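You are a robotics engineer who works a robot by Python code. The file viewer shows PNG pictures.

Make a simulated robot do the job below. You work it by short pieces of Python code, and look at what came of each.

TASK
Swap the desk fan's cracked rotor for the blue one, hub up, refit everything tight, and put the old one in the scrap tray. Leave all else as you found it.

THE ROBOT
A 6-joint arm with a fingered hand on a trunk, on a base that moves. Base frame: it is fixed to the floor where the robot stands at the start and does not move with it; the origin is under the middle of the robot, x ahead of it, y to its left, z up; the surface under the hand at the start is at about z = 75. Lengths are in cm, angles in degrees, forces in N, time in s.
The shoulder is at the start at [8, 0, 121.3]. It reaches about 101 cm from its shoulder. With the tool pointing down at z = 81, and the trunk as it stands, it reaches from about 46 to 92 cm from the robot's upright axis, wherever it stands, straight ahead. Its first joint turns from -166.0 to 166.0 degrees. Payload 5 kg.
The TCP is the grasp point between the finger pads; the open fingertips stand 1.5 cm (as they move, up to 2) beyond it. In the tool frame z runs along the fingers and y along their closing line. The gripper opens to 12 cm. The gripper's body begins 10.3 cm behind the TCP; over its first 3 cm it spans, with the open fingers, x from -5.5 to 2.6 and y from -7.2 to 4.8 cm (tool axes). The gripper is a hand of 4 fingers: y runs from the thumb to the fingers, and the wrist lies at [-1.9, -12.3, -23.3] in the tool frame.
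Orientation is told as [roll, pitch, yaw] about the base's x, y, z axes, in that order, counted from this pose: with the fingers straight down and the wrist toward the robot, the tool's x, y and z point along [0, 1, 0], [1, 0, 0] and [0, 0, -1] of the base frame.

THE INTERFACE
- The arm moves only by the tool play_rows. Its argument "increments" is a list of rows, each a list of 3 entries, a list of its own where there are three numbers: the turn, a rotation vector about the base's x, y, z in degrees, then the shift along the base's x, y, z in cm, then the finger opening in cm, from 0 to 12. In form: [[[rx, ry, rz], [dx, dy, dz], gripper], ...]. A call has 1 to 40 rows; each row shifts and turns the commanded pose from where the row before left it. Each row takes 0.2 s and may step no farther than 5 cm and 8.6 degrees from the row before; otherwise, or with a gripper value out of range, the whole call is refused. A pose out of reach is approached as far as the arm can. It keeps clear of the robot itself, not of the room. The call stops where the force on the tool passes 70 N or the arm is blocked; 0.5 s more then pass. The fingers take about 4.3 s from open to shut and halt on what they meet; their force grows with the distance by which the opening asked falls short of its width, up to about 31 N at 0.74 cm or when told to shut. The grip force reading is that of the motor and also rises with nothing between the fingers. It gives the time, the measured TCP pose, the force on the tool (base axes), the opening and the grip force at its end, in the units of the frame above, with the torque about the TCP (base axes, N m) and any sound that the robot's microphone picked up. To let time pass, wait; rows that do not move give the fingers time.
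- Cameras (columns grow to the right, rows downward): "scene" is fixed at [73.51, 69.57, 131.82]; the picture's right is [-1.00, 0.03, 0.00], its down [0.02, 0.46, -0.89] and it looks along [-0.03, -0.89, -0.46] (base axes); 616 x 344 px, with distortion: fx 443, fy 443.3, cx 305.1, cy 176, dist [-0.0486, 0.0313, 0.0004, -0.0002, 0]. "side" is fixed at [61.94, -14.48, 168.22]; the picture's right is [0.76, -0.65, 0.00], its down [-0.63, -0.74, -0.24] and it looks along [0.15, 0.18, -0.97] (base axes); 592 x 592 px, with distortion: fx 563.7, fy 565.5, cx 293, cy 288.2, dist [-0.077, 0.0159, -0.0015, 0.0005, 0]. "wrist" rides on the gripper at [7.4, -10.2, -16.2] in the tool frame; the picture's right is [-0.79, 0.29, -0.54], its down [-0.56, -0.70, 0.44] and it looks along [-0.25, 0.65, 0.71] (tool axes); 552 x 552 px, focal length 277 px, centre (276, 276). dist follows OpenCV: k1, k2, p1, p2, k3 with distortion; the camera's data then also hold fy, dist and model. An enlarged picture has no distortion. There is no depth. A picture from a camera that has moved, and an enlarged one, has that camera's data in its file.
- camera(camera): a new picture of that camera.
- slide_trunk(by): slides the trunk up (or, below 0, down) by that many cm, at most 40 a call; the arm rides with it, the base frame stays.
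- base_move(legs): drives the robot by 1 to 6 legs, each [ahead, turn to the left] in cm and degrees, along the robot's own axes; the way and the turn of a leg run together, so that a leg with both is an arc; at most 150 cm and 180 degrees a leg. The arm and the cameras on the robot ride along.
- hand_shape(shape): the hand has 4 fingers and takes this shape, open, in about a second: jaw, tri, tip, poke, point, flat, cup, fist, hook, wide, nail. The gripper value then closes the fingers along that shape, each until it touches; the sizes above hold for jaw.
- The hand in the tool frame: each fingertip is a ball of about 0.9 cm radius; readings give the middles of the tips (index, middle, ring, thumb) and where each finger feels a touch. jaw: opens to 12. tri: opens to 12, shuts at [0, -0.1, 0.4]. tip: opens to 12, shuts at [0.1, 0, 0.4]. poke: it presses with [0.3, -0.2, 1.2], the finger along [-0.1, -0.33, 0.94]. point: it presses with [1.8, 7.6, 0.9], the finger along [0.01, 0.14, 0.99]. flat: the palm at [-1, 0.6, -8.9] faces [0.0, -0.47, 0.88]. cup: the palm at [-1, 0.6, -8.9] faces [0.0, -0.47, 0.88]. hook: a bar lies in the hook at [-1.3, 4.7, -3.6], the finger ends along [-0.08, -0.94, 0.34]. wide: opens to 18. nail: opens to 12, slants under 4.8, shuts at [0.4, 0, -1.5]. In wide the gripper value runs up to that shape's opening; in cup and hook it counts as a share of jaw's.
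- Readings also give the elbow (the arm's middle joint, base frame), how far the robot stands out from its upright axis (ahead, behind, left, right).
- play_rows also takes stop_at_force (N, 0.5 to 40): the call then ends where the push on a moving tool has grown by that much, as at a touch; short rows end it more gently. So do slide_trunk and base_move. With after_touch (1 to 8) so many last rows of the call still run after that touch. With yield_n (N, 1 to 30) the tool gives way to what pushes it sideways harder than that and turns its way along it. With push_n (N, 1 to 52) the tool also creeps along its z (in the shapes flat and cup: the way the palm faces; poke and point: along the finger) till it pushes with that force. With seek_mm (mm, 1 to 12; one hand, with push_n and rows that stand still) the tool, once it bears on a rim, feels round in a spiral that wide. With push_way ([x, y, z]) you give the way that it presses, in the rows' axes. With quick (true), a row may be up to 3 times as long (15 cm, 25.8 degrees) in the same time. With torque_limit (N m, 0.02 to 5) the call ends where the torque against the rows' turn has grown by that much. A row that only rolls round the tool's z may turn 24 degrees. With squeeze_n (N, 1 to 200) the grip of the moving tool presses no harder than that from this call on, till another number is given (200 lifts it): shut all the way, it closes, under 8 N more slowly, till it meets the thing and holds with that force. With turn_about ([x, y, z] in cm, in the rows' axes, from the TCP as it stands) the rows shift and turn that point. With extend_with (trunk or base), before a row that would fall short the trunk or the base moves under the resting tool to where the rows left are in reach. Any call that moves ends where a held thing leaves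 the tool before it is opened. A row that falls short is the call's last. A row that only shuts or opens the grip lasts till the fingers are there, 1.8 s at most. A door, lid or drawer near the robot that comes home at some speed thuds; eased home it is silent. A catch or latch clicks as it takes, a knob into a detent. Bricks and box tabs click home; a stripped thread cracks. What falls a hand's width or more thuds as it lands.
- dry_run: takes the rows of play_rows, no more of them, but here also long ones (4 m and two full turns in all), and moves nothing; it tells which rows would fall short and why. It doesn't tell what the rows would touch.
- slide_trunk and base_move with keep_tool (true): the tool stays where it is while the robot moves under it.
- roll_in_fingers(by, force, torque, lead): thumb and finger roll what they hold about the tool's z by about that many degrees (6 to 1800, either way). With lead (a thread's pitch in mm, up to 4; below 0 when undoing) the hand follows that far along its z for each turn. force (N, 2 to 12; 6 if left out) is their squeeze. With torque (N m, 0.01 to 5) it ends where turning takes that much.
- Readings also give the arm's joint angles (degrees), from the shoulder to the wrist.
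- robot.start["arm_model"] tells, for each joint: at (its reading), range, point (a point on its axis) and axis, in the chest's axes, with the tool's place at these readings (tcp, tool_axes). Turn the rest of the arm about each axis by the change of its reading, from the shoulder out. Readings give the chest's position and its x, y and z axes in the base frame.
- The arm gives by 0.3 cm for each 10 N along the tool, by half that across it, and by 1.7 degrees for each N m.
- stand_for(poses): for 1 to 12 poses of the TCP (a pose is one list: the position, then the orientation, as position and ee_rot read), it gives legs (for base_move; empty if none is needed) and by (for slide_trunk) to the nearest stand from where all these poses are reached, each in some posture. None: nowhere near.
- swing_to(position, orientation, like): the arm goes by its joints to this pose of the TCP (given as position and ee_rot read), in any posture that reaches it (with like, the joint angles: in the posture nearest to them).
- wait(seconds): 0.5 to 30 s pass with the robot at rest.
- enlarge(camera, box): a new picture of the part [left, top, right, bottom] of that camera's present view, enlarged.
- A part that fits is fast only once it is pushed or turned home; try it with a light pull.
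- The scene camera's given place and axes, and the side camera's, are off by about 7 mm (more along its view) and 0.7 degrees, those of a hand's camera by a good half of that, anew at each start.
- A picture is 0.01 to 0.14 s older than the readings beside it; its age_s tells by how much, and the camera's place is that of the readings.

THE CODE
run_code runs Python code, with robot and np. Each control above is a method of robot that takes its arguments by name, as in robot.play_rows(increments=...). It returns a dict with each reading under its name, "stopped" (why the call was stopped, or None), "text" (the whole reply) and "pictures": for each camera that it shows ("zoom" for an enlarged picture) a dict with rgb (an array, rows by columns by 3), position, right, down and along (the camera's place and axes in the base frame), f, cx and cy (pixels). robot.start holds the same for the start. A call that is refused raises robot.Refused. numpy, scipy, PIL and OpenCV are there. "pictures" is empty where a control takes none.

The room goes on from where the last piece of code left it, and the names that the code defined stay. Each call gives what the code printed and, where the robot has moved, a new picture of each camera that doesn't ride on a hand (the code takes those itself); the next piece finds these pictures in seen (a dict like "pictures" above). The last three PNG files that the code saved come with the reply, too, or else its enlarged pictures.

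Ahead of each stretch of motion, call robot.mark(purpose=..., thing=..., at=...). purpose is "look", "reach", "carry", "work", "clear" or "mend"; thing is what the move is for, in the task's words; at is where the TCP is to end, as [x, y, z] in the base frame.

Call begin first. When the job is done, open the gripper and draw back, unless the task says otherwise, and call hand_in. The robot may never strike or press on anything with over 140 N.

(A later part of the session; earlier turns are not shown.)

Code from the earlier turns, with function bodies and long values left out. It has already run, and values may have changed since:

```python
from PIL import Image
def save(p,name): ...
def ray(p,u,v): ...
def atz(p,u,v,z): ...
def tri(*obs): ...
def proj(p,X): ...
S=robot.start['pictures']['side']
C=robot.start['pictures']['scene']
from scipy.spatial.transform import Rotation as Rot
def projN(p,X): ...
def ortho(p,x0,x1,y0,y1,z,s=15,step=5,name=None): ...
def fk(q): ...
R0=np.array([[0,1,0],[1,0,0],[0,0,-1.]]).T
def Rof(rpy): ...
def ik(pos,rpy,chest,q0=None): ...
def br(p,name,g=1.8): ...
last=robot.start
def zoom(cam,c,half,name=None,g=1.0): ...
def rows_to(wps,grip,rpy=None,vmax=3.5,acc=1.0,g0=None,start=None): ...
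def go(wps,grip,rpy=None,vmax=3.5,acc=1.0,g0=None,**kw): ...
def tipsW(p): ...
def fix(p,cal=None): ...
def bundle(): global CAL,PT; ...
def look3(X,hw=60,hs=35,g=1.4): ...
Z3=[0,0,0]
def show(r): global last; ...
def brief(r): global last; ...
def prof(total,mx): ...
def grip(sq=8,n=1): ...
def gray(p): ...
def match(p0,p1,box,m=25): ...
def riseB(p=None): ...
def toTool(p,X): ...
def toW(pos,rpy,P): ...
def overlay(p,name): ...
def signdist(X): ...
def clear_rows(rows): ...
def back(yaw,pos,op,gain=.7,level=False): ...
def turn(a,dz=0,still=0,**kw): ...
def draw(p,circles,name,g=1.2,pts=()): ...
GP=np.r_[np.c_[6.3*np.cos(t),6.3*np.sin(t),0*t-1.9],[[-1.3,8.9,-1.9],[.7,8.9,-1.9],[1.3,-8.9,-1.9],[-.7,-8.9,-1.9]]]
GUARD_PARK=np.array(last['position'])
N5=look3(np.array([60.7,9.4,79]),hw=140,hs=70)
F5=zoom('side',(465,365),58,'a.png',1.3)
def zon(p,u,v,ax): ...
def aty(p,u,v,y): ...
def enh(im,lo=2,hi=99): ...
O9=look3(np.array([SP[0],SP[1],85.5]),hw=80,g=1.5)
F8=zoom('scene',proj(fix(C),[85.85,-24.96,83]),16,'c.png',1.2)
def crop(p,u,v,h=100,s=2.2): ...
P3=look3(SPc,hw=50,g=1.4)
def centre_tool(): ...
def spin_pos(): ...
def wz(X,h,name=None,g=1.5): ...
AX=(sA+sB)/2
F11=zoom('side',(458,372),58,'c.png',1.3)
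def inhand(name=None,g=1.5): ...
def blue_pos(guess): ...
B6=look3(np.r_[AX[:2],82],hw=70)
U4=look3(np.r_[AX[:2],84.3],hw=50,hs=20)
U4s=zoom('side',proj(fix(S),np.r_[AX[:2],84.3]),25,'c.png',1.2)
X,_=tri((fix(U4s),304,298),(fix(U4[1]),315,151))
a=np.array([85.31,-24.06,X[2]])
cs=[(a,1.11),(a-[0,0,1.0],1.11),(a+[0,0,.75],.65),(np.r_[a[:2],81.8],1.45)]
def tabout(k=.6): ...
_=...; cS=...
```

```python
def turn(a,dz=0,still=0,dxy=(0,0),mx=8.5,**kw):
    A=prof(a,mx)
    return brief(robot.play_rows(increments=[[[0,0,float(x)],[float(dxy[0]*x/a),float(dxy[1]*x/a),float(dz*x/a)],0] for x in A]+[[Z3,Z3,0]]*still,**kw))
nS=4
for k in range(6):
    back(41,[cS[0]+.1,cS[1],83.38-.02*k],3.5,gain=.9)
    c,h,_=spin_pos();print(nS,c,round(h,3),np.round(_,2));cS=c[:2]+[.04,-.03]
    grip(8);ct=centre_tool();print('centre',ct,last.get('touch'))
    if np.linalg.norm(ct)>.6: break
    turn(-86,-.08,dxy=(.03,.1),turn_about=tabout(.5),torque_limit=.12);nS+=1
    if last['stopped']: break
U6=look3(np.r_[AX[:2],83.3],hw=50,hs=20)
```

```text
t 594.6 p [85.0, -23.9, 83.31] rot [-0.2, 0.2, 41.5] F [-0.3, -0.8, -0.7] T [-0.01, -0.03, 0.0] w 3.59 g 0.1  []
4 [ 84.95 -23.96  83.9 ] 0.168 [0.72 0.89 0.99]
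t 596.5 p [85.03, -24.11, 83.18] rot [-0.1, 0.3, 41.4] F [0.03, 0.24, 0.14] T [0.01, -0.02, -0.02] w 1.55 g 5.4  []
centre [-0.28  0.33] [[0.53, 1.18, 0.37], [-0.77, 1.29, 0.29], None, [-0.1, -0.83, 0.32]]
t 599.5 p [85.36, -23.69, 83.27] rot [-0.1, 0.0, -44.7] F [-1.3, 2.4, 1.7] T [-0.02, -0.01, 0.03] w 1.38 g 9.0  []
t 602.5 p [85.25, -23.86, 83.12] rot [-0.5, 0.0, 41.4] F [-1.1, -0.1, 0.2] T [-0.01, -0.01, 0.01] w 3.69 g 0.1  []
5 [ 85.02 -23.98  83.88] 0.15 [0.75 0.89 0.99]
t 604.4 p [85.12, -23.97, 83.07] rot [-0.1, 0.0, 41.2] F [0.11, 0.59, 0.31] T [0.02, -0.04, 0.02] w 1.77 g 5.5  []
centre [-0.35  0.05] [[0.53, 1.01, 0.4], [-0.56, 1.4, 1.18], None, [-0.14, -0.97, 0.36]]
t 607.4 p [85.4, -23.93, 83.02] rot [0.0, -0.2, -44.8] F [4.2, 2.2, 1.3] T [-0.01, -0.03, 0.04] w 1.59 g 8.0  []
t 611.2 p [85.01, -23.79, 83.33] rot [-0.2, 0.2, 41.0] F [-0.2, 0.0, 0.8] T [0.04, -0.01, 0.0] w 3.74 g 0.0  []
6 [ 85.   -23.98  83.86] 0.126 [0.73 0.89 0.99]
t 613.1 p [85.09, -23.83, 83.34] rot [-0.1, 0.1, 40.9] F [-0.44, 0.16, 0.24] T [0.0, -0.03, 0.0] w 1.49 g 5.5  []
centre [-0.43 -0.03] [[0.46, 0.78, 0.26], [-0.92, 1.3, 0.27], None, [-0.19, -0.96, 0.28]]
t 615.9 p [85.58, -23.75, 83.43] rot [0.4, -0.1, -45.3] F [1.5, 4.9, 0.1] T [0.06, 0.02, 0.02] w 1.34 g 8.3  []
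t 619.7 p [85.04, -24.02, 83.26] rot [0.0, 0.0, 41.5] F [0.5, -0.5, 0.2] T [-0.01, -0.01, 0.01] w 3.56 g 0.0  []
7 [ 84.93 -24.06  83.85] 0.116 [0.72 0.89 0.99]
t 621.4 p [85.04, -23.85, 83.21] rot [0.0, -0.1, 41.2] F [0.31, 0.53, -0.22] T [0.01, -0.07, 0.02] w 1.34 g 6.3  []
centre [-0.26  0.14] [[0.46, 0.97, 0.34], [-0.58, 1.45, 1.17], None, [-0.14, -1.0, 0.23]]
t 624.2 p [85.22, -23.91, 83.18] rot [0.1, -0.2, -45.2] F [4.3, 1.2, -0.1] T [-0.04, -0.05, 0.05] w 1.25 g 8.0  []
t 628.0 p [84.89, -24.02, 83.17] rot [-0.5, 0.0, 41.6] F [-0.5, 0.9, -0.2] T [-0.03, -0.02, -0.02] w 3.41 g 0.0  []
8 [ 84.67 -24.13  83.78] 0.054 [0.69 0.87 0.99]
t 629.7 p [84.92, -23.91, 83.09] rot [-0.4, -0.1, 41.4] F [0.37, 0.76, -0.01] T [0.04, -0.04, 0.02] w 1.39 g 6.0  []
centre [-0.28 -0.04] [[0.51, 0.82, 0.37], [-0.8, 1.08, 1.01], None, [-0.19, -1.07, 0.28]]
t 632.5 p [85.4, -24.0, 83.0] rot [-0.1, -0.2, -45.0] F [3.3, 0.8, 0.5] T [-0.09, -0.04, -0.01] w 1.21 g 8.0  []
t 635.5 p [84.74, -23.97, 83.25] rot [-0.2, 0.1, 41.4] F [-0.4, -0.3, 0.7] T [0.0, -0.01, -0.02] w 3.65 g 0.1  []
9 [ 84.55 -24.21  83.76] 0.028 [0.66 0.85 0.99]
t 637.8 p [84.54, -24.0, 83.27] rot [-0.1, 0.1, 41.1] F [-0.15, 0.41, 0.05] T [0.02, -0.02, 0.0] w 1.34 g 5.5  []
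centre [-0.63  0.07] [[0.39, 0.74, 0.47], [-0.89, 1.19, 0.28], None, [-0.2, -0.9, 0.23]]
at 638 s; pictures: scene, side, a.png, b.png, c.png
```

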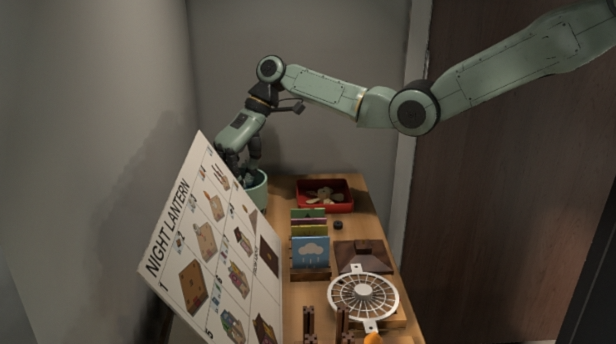

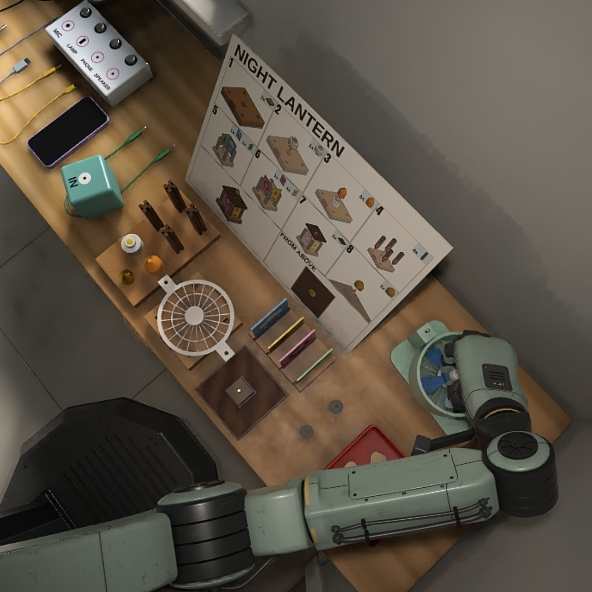

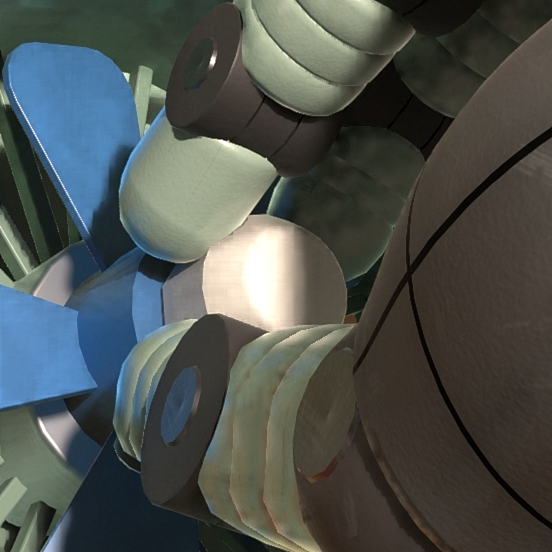

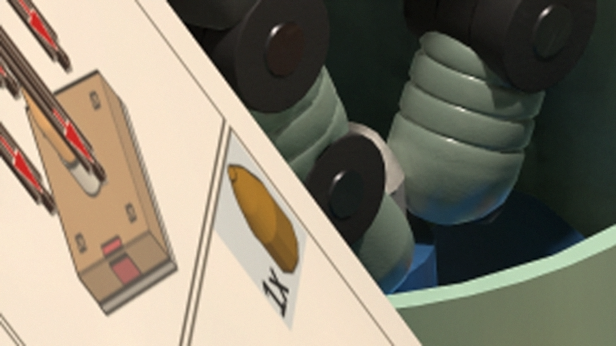

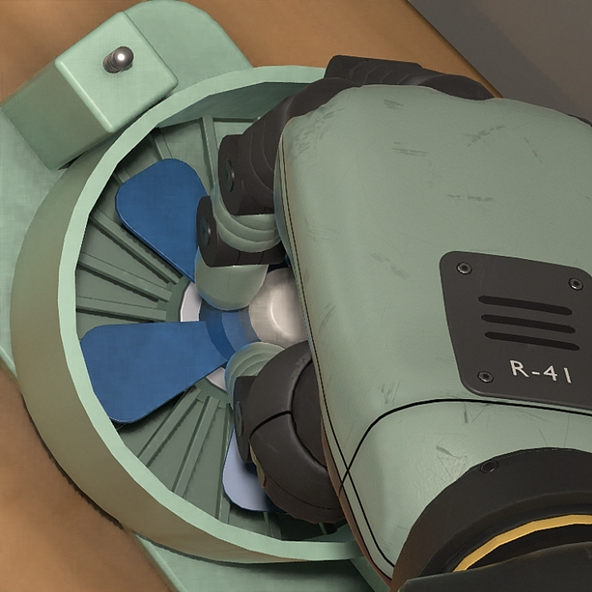

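```python
from scipy.ndimage import map_coordinates,gaussian_filter
def rim_fit(p,c0,rad=(5.78,6.16),z=84.1,verbose=False):
    q=fix(p);im=p['rgb'].astype(float);G=gaussian_filter(im[...,1],.7)
    th=np.radians(np.arange(0,360,2));u=np.c_[np.cos(th),np.sin(th)]
    def samp(c,r_):
        a,b=projN(q,np.c_[c+r_*u,np.full(len(th),z)]);return map_coordinates(G,[b,a],order=1,mode='nearest')
    def score(c):
        mid=(samp(c,rad[0]+.09)+samp(c,rad[1]-.09))/2
        e1=samp(c,rad[0]+.07)-samp(c,rad[0]-.1);e2=samp(c,rad[1]-.07)-samp(c,rad[1]+.1)
        return (np.clip(e1,-15,40)+np.clip(e2,-15,40)).mean()
    best=np.array(c0[:2],float)
    for st,n in ((.15,7),(.03,5)):
        g=[best+st*np.array([i,j]) for i in range(-n,n+1) for j in range(-n,n+1)];s=np.array([score(c) for c in g]);best=g[s.argmax()]
    w=np.maximum(s-(s.max()-2.5),0);best=(np.array(g)*w[:,None]).sum(0)/w.sum()
    return best,s.max()
for p,c in ((F5,[86.7,-24.01]),(F11,[85.32,-24.07]),(B6[2],[85.32,-24.07]),(P3[2],[85.81,-24.69]),(O9[2],[85.84,-24.96]),(U6[2],[85,-24.3])): print(rim_fit(p,c),c)
```

```text
(array([ 86.55, -23.95]), np.float64(38.8103931092143)) [86.7, -24.01]
(array([ 85.22, -23.98]), np.float64(37.09156039618608)) [85.32, -24.07]
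(array([ 85.23, -23.94]), np.float64(37.118094850662104)) [85.32, -24.07]
(array([ 85.8 , -24.48]), np.float64(34.13028473188485)) [85.81, -24.69]
(array([ 85.74, -24.84]), np.float64(37.077151760674425)) [85.84, -24.96]
(array([ 84.93, -24.24]), np.float64(36.544032930030504)) [85, -24.3]
at 638 s; pictures: none, as the robot has not moved
```

```python
def fan_c(c0):
    p=zoom('side',proj(fix(S),np.r_[c0[:2],84.1]),50);c,s=rim_fit(p,c0);return c+[.1,-.11]
cS=np.array([85.03,-24.35])
brief(robot.play_rows(increments=[[Z3,Z3,3.4]]))
d=np.array([cS[0]-.05,cS[1]-.08,83.2])-last['position']
brief(robot.play_rows(increments=[[Z3,d.tolist(),3.4]]))
for k in range(5):
    grip(8 if k<2 else 14,1 if k<2 else 2);ct=centre_tool();print('centre',ct,last.get('touch'))
    if np.linalg.norm(ct)>.55: break
    turn(-86,-.08,dxy=(.03,.1),mx=8.5 if k<2 else 6,still=0 if k<2 else 2,turn_about=tabout(.5),torque_limit=.13);nS+=1
    if last['stopped'] or last['wrist_torque'][2]>.085: break
    back(41,[cS[0]+.05,cS[1]-.05,83.2],3.5,gain=.9)
    cS=fan_c(cS);print(nS,cS,spin_pos()[1])
print(last.get('touch'),last['fingertips'])
U7=look3(np.r_[cS,83],hw=50,hs=20)
```

```text
t 639.4 p [84.55, -24.03, 83.21] rot [-0.2, 0.1, 41.0] F [-0.62, 0.7, -0.63] T [0.01, 0.01, -0.02] w 3.62 g 0.0  []
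t 640.0 p [85.05, -24.37, 83.16] rot [-0.1, 0.1, 41.1] F [-0.2, 0.3, 0.1] T [0.01, 0.04, 0.02] w 3.59 g 0.1  []
t 641.9 p [85.06, -24.34, 83.17] rot [-0.3, 0.1, 41.0] F [0.4, 0.23, -0.01] T [0.01, -0.05, -0.02] w 1.69 g 5.9  []
centre [0.03 0.01] [[0.68, 1.06, 0.33], [-0.67, 1.22, 1.27], None, [-0.16, -1.11, 0.3]]
t 644.8 p [85.06, -24.35, 83.18] rot [0.1, 0.1, -45.0] F [-0.8, 0.8, -0.4] T [-0.01, 0.0, 0.05] w 1.67 g 6.6  []
t 647.7 p [85.0, -24.38, 83.13] rot [-0.4, 0.1, 41.5] F [0.6, 0.1, -0.4] T [-0.02, -0.02, 0.02] w 3.59 g 0.1  []
10 [ 85.04 -24.37] 0.03182253569526517
t 649.4 p [85.01, -24.35, 83.08] rot [-0.3, 0.1, 41.3] F [0.48, -0.01, 0.18] T [0.05, -0.11, 0.01] w 1.65 g 5.6  []
centre [-0.03  0.13] [[0.71, 1.12, 0.26], [-0.61, 1.25, 1.43], None, [0.08, -1.05, 0.08]]
t 652.2 p [84.92, -24.25, 83.1] rot [0.0, 0.0, -44.9] F [-2.5, -0.8, -0.3] T [-0.08, -0.02, 0.03] w 1.72 g 8.1  []
t 655.2 p [85.26, -24.36, 83.17] rot [-0.3, 0.2, 41.0] F [-0.6, 0.0, -0.2] T [0.0, 0.01, 0.0] w 3.59 g 0.2  []
11 [ 85.04 -24.39] 0.023594388495320858
t 657.8 p [85.23, -24.56, 82.99] rot [-0.2, 0.0, 40.9] F [-0.09, -0.32, 0.0] T [0.06, -0.08, -0.01] w 1.68 g 14.0  []
centre [0.01 0.06] [[0.84, 1.01, 0.49], [-0.59, 0.97, 1.2], None, [0.06, -1.09, 0.11]]
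t 661.7 p [85.17, -24.24, 83.06] rot [-0.2, -0.2, -44.8] F [-4.6, -1.13, 0.32] T [-0.05, -0.03, 0.04] w 1.69 g 13.9  []
t 665.1 p [85.22, -24.45, 83.2] rot [-0.2, 0.0, 41.0] F [-0.3, -0.6, 0.3] T [0.0, 0.0, 0.0] w 3.7 g 0.1  []
12 [ 85.23 -24.08] 0.00017229867154273433
t 667.0 p [85.41, -24.36, 83.26] rot [-0.3, -0.1, 40.9] F [1.35, 0.05, -0.13] T [0.05, -0.13, 0.0] w 1.19 g 14.4  []
centre [0.24 0.14] [[1.06, 1.11, 0.47], [-0.68, 1.0, 1.45], None, [0.18, -1.0, 0.18]]
t 670.9 p [84.92, -24.2, 83.04] rot [-0.3, -0.2, -38.6] F [-2.4, -0.8, 0.1] T [-0.1, 0.0, 0.17] w 1.31 g 14.2 STOP stopped in row 15: the torque grew by the amount asked; the commanded  []
[[0.76, 1.12, 0.45], [-0.67, 1.0, 1.46], None, [0.14, -0.99, 0.32]] [[1.09, 1.65, 0.54], [-1.1, 1.31, 0.48], [-3.34, -0.47, -7.68], [-0.09, -1.7, 0.24]]
at 671 s; pictures: scene, side, a.png, b.png, c.png
```

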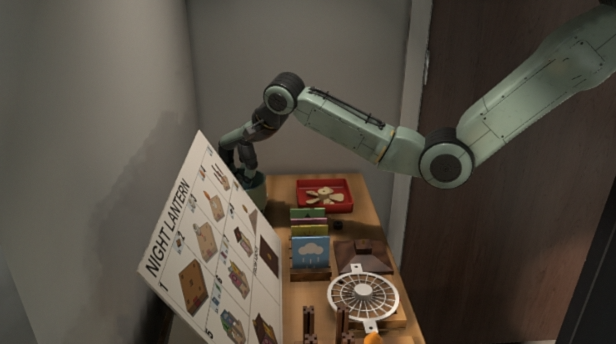

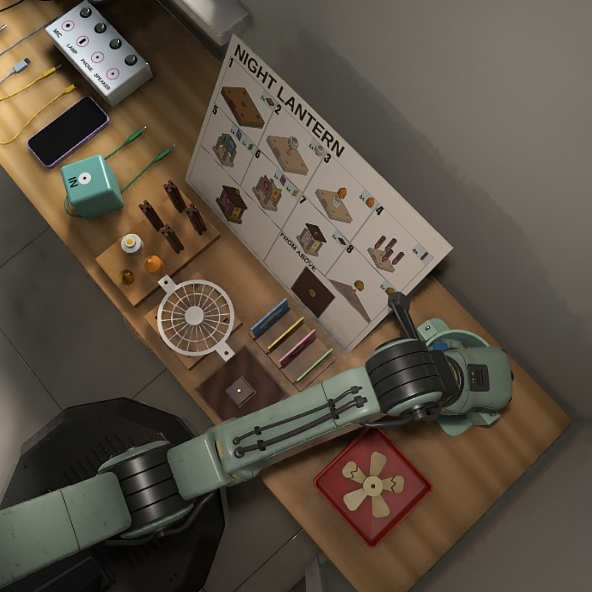

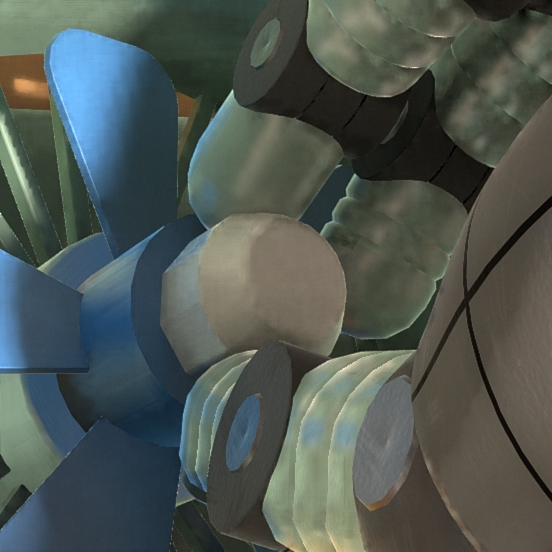

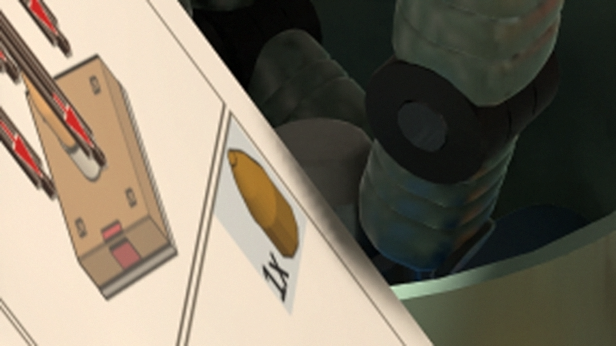

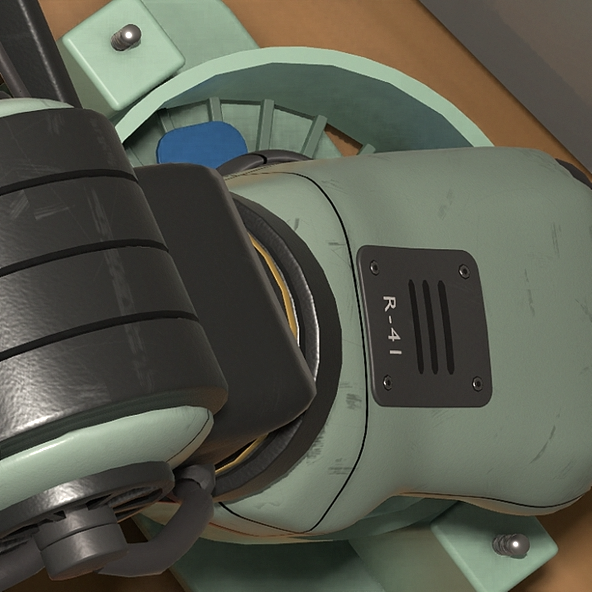

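```python
brief(robot.play_rows(increments=[[[0,0,-1.75],[-.02,0,-.05],0]]*4+[[Z3,Z3,0]]*2,squeeze_n=18,turn_about=tabout(.8),torque_limit=.08));print(last['text'][-250:]);print(last.get('touch'),last['fingertips'])
U8=look3(np.r_[cS,83],hw=50,hs=20)
```

```text
t 672.2 p [84.92, -24.18, 83.03] rot [-0.4, -0.4, -45.7] F [-4.09, 0.67, 3.69] T [-0.02, -0.04, 0.14] w 1.19 g 17.5  []
100.0]
trunk travel left (down, up): [-56.3, 27.7]
robot x, y, heading: [10.7, -0.1, -0.2]
stands out: [79.3, 29.6, 33.8, 33.8]
chest position: [10.74, 0.04, 128.36]
chest axes: [[1.0, 0.0001, 0.0008], [-0.0001, 1.0, -0.0001], [-0.0008, 0.0001, 1.0]]
[[0.78, 1.08, 0.48], [-0.67, 0.77, 1.43], None, [0.11, -1.09, 0.37]] [[1.06, 1.55, 0.54], [-1.12, 1.17, 0.46], [-3.34, -0.47, -7.68], [-0.15, -1.7, 0.32]]
at 672 s; pictures: scene, side, a.png, b.png, c.png
```

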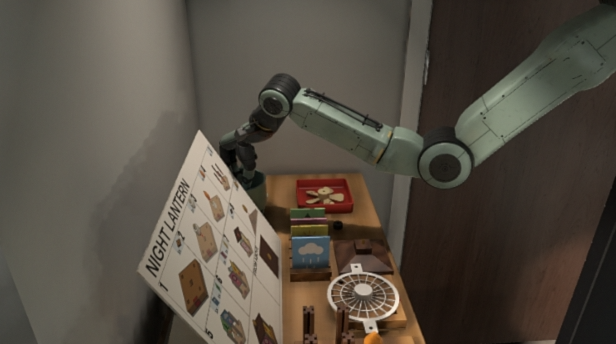

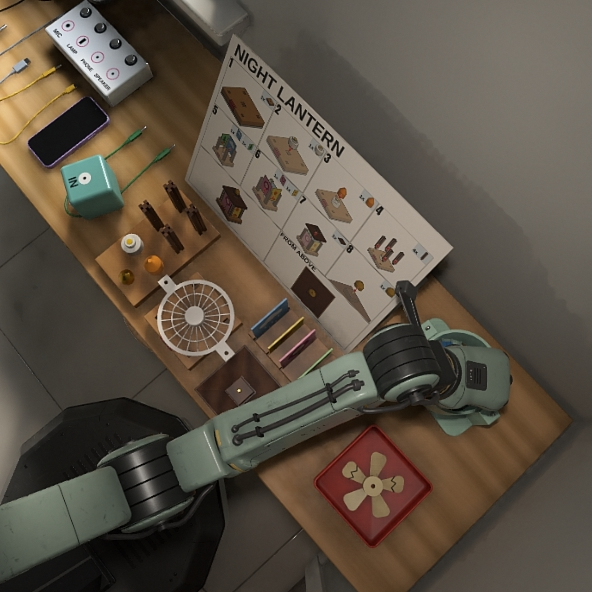

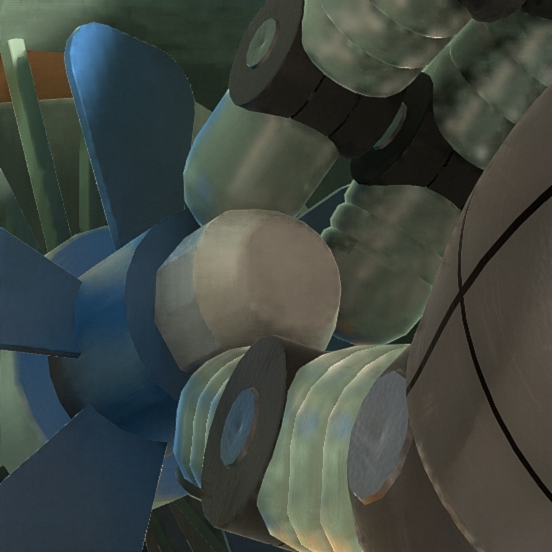

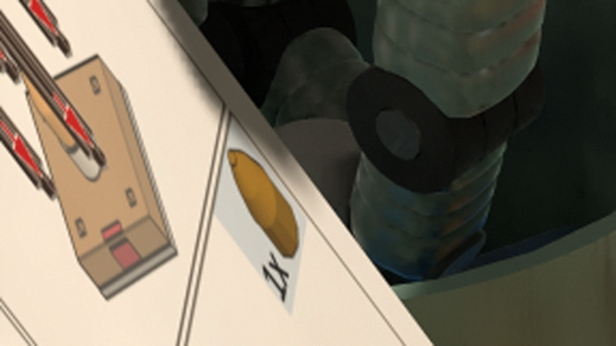

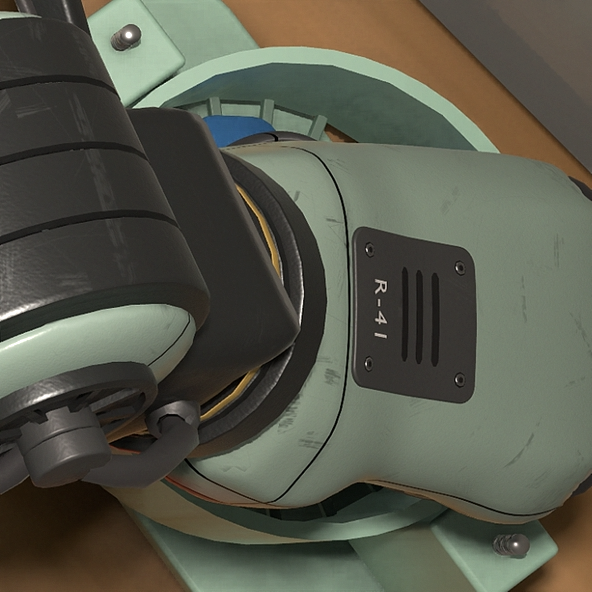

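```python
Image.fromarray(np.hstack([crop(U7[0],273,288,s=3),crop(U8[0],268,285,s=3)])).save('a.png')
```

```text
at 672 s; pictures: a.png
```

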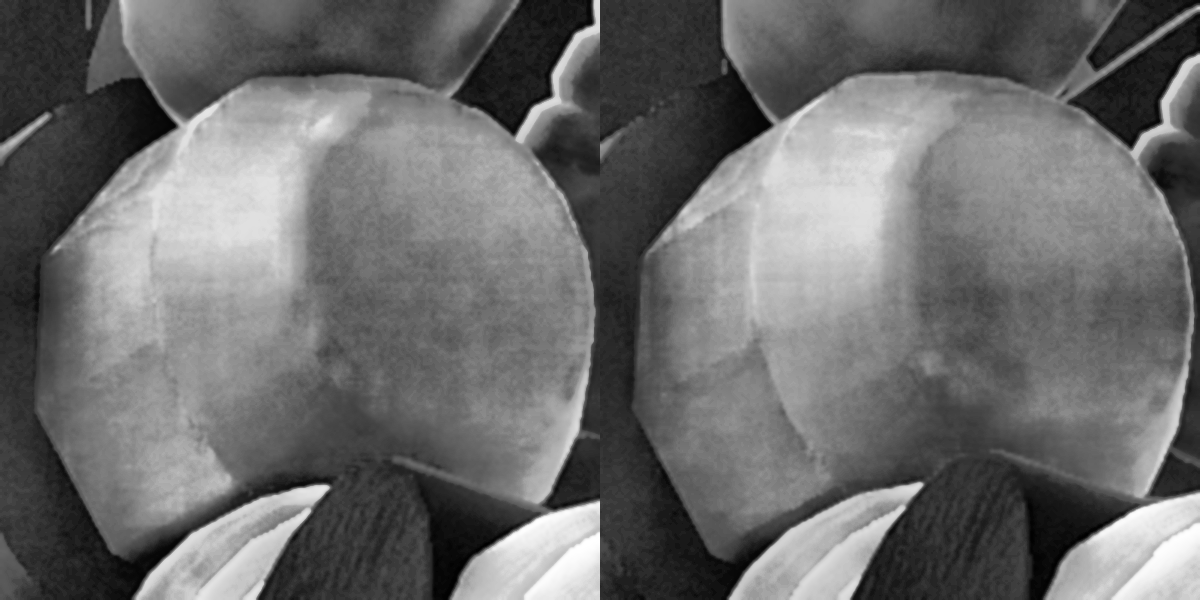

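```python
q=fix(U8[2]);sA=atz(q,130,34,85.45);sB=atz(q,518,545,85.45);cS=((sA+sB)/2)[:2];print(sA,sB,cS)
back(10,[cS[0]-.03,cS[1]-.05,83.2],3.5,gain=.9)
grip(18,2);ct=centre_tool();print('centre',ct,last.get('touch'))
U9=look3(np.r_[cS,83],hw=50,hs=20)
if np.linalg.norm(ct)<.45:
    brief(robot.play_rows(increments=[[[0,0,-3],[0,.01,-.03],0]]*8+[[Z3,Z3,0]]*2,turn_about=tabout(.8),torque_limit=.22));print(last.get('touch'),last['fingertips'])
U10=look3(np.r_[cS,83],hw=50,hs=20);br(U9[0],'d.png',1.5);br(U10[0],'e.png',1.5)
```

```text
[ 86.04 -16.29  85.45] [ 84.38 -31.82  85.45] [ 85.21 -24.05]
t 675.4 p [85.3, -24.22, 82.95] rot [0.0, 0.1, 9.7] F [-0.2, 1.1, -0.6] T [-0.01, 0.02, 0.0] w 3.57 g 0.1  []
t 677.3 p [85.23, -24.23, 83.13] rot [0.0, 0.0, 9.6] F [0.64, -0.53, 0.11] T [-0.02, -0.04, -0.01] w 1.47 g 12.9  []
centre [-0.    0.02] [[0.91, 0.99, 0.5], [-0.63, 0.97, 1.35], None, [0.22, -1.1, 0.29]]
t 680.2 p [85.24, -24.17, 82.91] rot [0.1, -0.3, -13.7] F [-0.64, 2.98, 0.84] T [-0.04, -0.13, 0.22] w 1.33 g 17.9  []
[[0.64, 1.04, 0.54], [-0.7, 1.05, 1.39], None, [-0.19, -1.1, 0.14]] [[1.17, 1.33, 0.48], [-1.18, 1.41, 0.35], [-3.35, -0.43, -7.58], [-0.22, -1.8, 0.33]]
at 680 s; pictures: scene, side, c.png, d.png, e.png
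```

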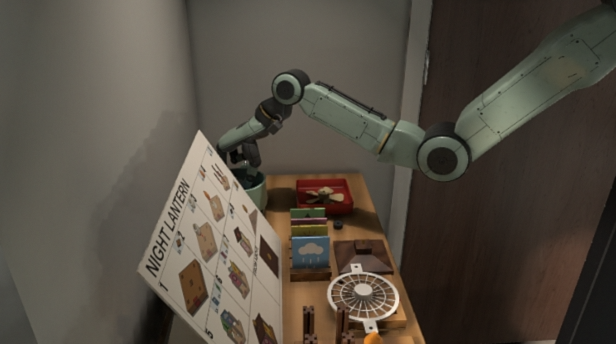

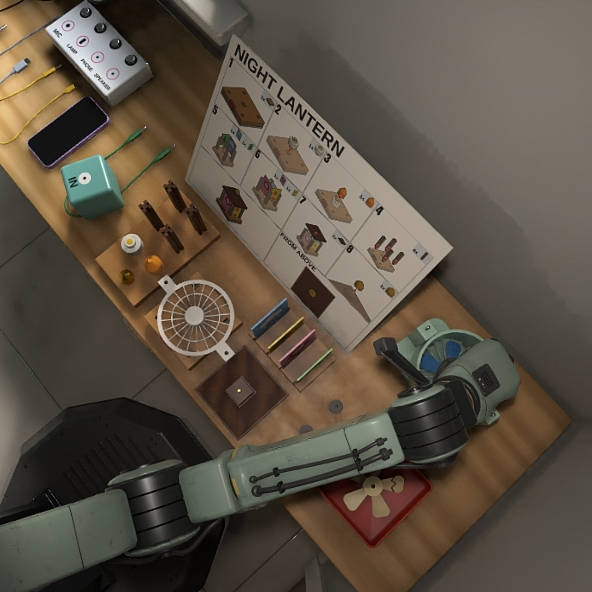

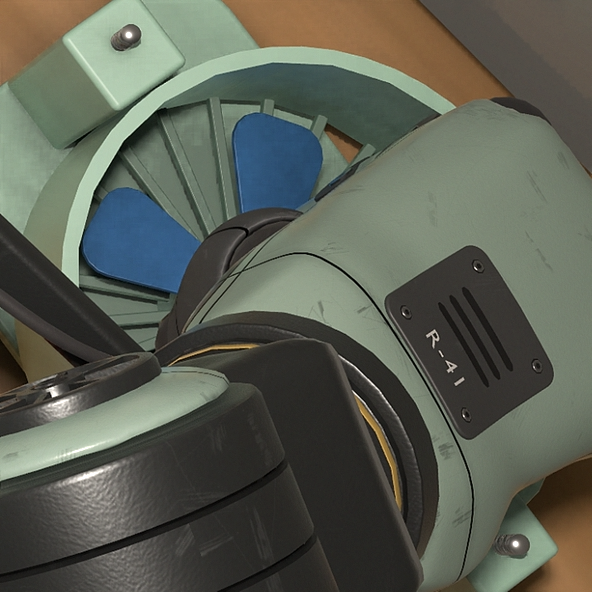

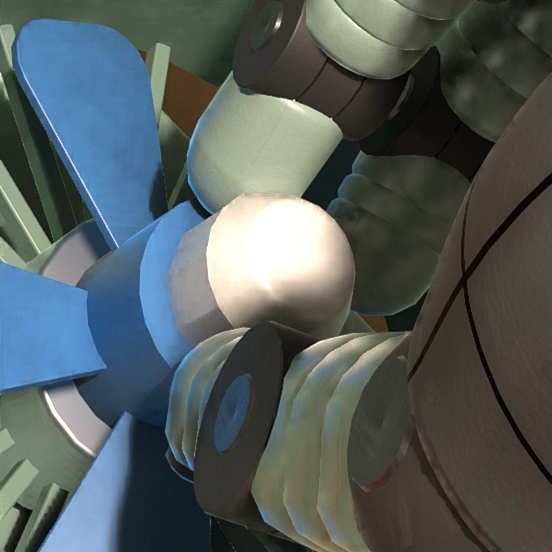

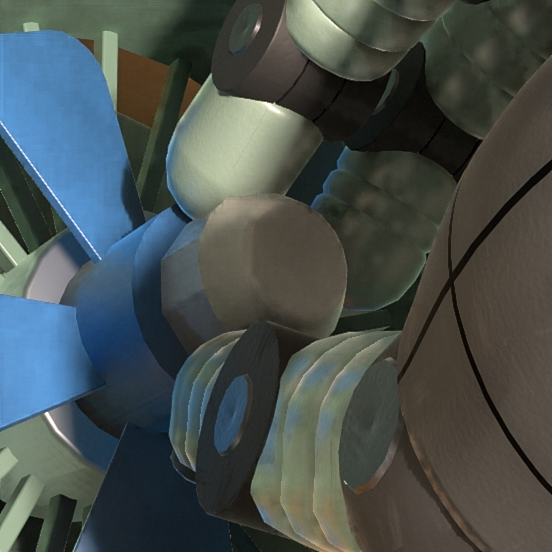

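```python
robot.mark(purpose='clear',thing="spinner cap of the fan's rotor",at=[85.2,-24.1,87])
brief(robot.play_rows(increments=[[Z3,Z3,4.0]]))
q=fix(N5[2]);hA=atz(q,126,92,78.15);hB=atz(q,482,504,78.15);GC=(hA+hB)/2;print(hA,hB,GC,np.degrees(np.arctan2(*(hA-hB)[[1,0]]))-90,np.linalg.norm(hA-hB),GUARD_PARK)
robot.mark(purpose='reach',thing='guard of the desk fan',at=[GC[0],GC[1],79.7])
R_=rows_to([[85,-24,86.3],[80,-21,88.6],[68,-7,89],[62.3,5,87],[GC[0],GC[1],83],[GC[0],GC[1],80.9]],4.2,[0,-2,-14],vmax=3.8);print(clear_rows(R_))
dr=robot.dry_run(increments=R_)['text'];print(dr)
if dr.startswith('every row'):
    brief(robot.play_rows(increments=R_))
    V1=look3(np.r_[GC[:2],79.4],hw=70,hs=60)
    F13=zoom('side',(458,372),58,'b.png',1.3);br(V1[0],'a.png',1.5);br(V1[2],'c.png',1.2)
```

```text
t 681.7 p [85.21, -24.27, 82.92] rot [0.1, -0.1, -14.0] F [0.14, 1.3, 0.52] T [0.0, -0.05, -0.03] w 4.13 g 0.1  []
[60.58 17.28 78.15] [60.81  1.73 78.15] [60.7   9.5  78.15] 0.8701936057177022 15.544910554642568 [60.61  9.28 79.6 ]
[10.39 10.5  10.3   9.13  7.68  6.34  6.11  7.04  8.71 10.22 11.41 12.33
 13.02 13.23 12.79 11.95 11.5 ]
every row is in reach
fingertips at the last pose, as now bent (base frame): [[63.9, 10.0, 80.4], [63.3, 7.9, 80.4], [58.9, 6.8, 87.2], [57.8, 10.4, 80.3]]
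t 685.6 p [60.54, 9.59, 80.68] rot [-0.1, -2.1, -14.2] F [0.0, 0.4, 0.4] T [0.03, -0.02, 0.02] w 4.33 g 0.1  []
at 686 s; pictures: scene, side, b.png, a.png, c.png
```

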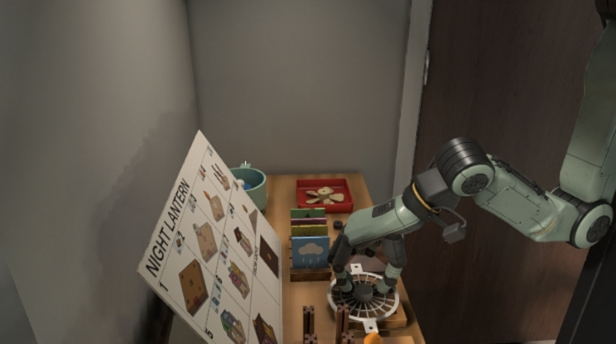

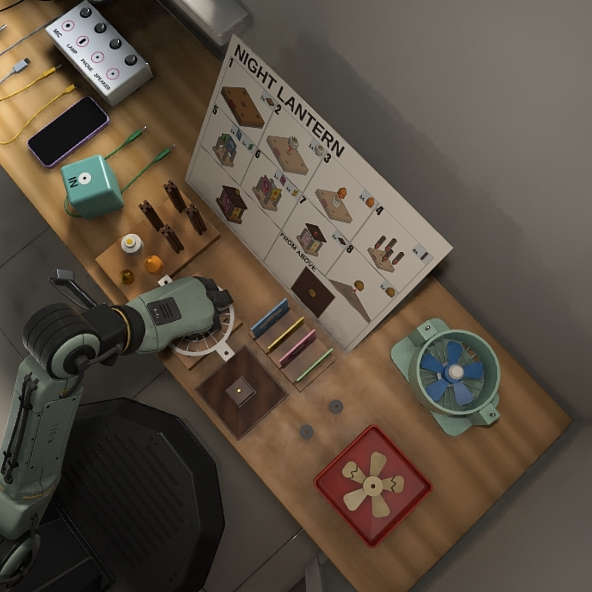

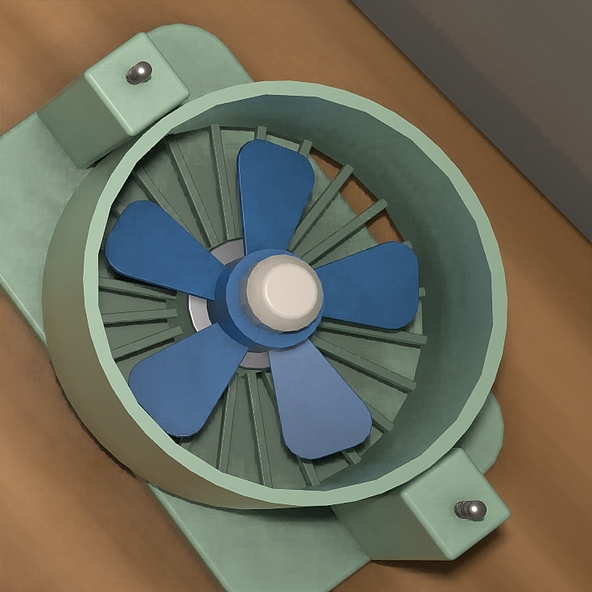

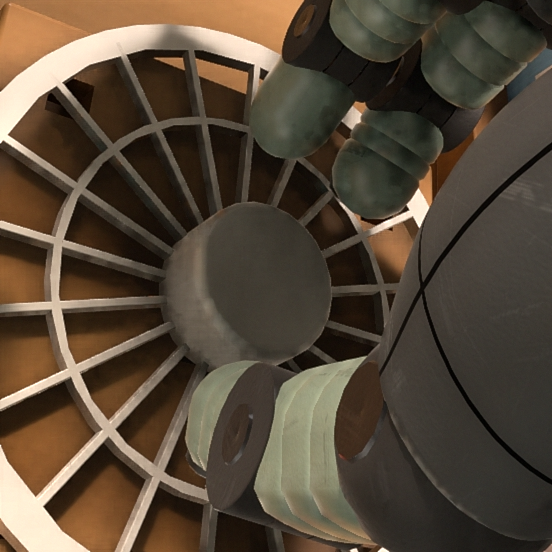

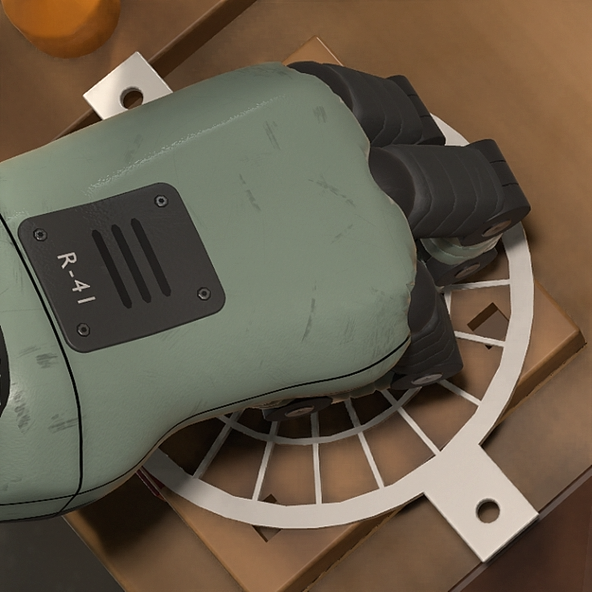

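```python
q=fix(F13);sA=atz(q,143,71,85.45);sB=atz(q,477,509,85.45);FC=(sA+sB)/2;FA=np.degrees(np.arctan2(*(sA-sB)[[1,0]]))-90;print(sA,sB,FC,FA)
print('cap top',zon(q,291,288,FC),zon(q,284,292,FC),'before',zon(fix(F5),288,291,[86.7,-24.01]))
K=atz(fix(V1[0]),266,281,79.4);print(K,toTool(V1[0],K))
brief(robot.play_rows(increments=[[Z3,[0.02,0,-.3],4.0]]*2+[[Z3,[0,0,-.1],4.0]]*8,stop_at_force=3))
grip(10,2);print(last.get('touch'),centre_tool())
robot.mark(purpose='carry',thing='guard of the desk fan',at=[FC[0],FC[1],86.0])
brief(robot.play_rows(increments=[[Z3,[0,0,.3],0],[Z3,[0,0,.6],0],[Z3,[0,0,.6],0]]));print(last.get('touch'),centre_tool())
V2=look3(np.r_[GC[:2],79.4],hw=140,hs=70)
```

```text
[ 86.03 -16.33  85.45] [ 84.41 -31.83  85.45] [ 85.22 -24.08  85.45] -5.959211118875672
cap top [ 85.25 -24.    83.9 ] [ 85.23 -24.05  83.09] before [ 86.71 -23.99  83.7 ]
[60.54  9.7  79.4 ] [ 0.11 -0.08  1.28]
t 687.8 p [60.66, 9.93, 79.6] rot [0.0, -1.9, -14.0] F [-0.7, 0.4, 0.7] T [0.03, 0.0, 0.03] w 3.96 g 0.0 STOP stopped in row 9: the force on the tool changed by as much as was aske []
t 689.7 p [60.74, 9.56, 79.65] rot [0.0, -2.0, -14.1] F [0.04, 0.09, 0.04] T [0.01, 0.05, -0.03] w 2.38 g 8.0  []
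[[0.81, 1.37, 0.48], [-0.78, 1.45, 0.35], None, [0.02, -1.28, 0.31]] [-0.17  0.13]
t 690.8 p [60.79, 9.61, 81.16] rot [0.0, -2.0, -14.1] F [-0.5, -0.7, 0.4] T [0.01, 0.01, -0.01] w 2.25 g 10.1  []
[[0.82, 1.42, 0.42], [-0.72, 1.51, 0.41], None, [0.02, -1.37, 0.39]] [-0.17  0.1 ]
at 691 s; pictures: scene, side, a.png, b.png, c.png
```

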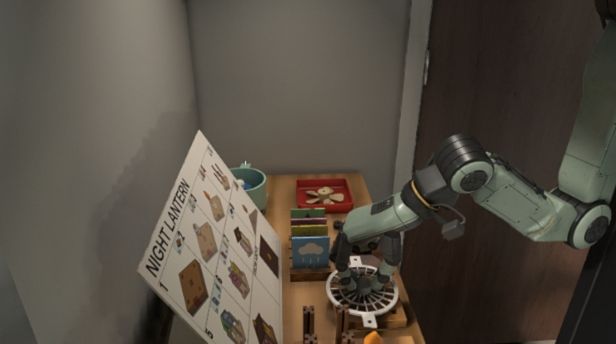

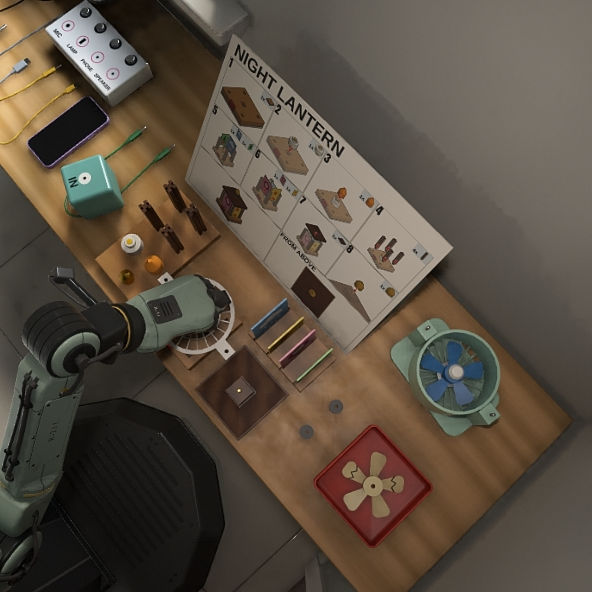

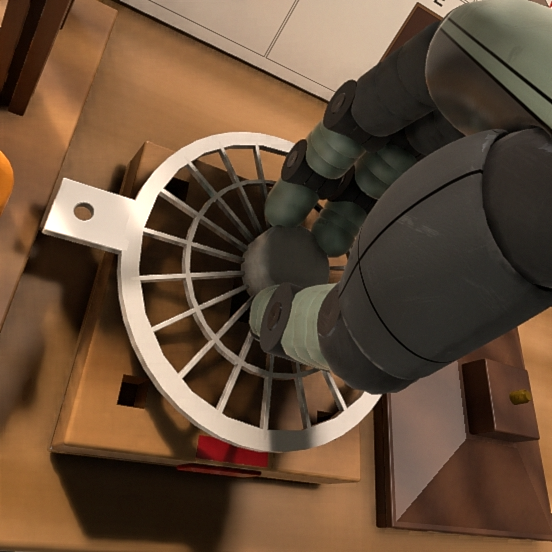

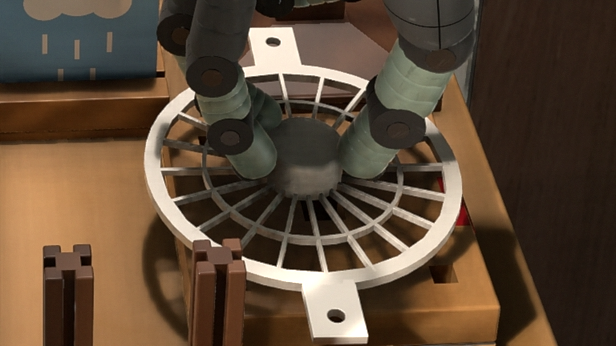

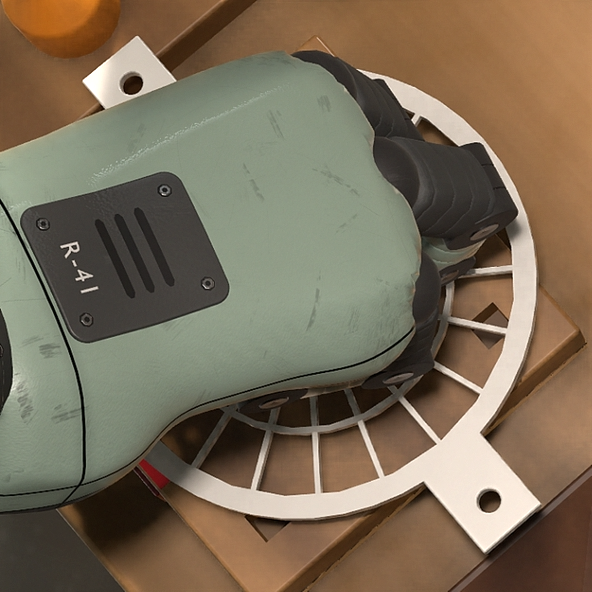

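```python
hA,e1=tri((fix(V2[2]),131,83),(fix(V2[1]),336,316));hB,e2=tri((fix(V2[2]),488,499),(fix(V2[1]),273,42));print(hA,e1,hB,e2,np.linalg.norm(hA-hB))
GA=np.degrees(np.arctan2(*(hA-hB)[[1,0]]))-90;gT=toTool(V2[0],(hA+hB)/2);print(GA,gT)
F14=zoom('scene',proj(fix(C),[FC[0],FC[1],83]),16)
def spc(a): 
    a=np.r_[a[:2],0];return [(a+[0,0,81.8],1.45),(a+[0,0,82.93],1.12),(a+[0,0,83.68],.65),(a+[0,0,81.95],1.12),(a+[0,0,84.1],5.8)]
draw(F8,spc([85.83,-24.96]),'a.png');draw(F14,spc(FC),'b.png')
```

```text
[60.78 17.21 79.4 ] [0.05298606041881879, 0.052986060418820424] [60.98  1.67 79.86] [0.03521084207046179, 0.03521084207046541] 15.547757218978061
0.7389033622141454 [-0.14  0.08  1.53]
at 691 s; pictures: a.png, b.png
```

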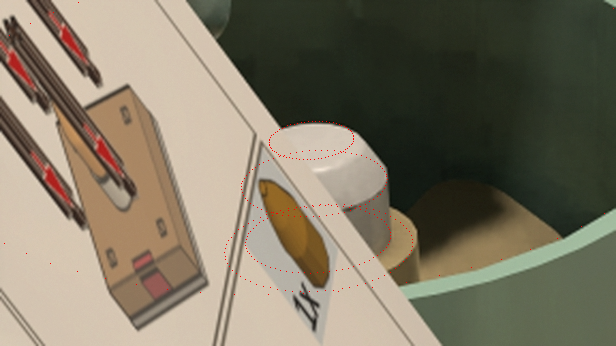

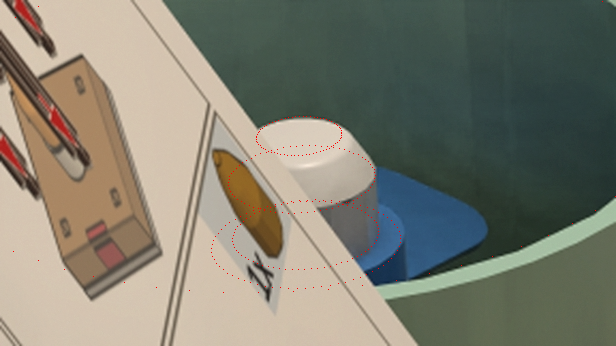

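```python
def rpy_of(R): return Rot.from_matrix(R@R0.T).as_euler('xyz',degrees=True)
Rt=Rot.from_euler('z',FA-GA,degrees=True).as_matrix()@Rot.from_euler('x',1.7,degrees=True).as_matrix()@Rof(last['ee_rot'])
rp=rpy_of(Rt);Pt=np.array([FC[0],FC[1],86.6])-Rt@gT;print(rp,Pt)
R_=rows_to([[60.8,9.4,84],[61,8,87],[62,3.5,88.9],[66.5,-9,89.2],[76,-21.5,89.3],Pt+[-1.5,0.1,.5],Pt],0,rp,vmax=3,acc=.8)
p=np.array(last['position']);o=[]
for rv,d,g in R_:
    p=p+d;o.append(signdist(GP+p).min())
print(np.round(o,1),clear_rows(R_).round(1))
dr=robot.dry_run(increments=R_)['text'];print(dr)
if dr.startswith('every row'):
    brief(robot.play_rows(increments=R_));print(last.get('touch'))
    V3=look3(np.r_[FC[:2],86],hw=140,hs=35)
    V3s=zoom('side',(458,372),58,'c.png',1.2)
```

```text
[  1.65  -1.59 -20.85] [ 85.14 -23.95  88.14]
[ 9.6 10.4 11.4 12.1 12.2 11.7 11.  10.3  9.4  8.4  7.4  6.5  6.1  6.1
  6.1  4.5  3.8  4.2  4.3  4.5] [11.9 12.7 13.7 14.4 14.5 14.  13.3 12.6 11.7 10.7  9.8  9.4  9.6 10.2
 10.9 11.5 11.5 11.  10.7 10.6]
every row is in reach
fingertips at the last pose, as now bent (base frame): [[87.4, -23.6, 87.7], [86.6, -25.8, 87.8], [83.1, -27.1, 95.8], [83.1, -23.2, 87.7]]
t 695.2 p [85.03, -23.82, 88.21] rot [1.5, -1.5, -20.8] F [-1.2, -0.7, 0.1] T [0.0, 0.03, 0.01] w 2.16 g 10.5  []
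[[0.79, 1.47, 0.52], [-0.75, 1.51, 0.51], None, [-0.01, -1.29, 0.45]]
at 695 s; pictures: scene, side, a.png, b.png, c.png
```

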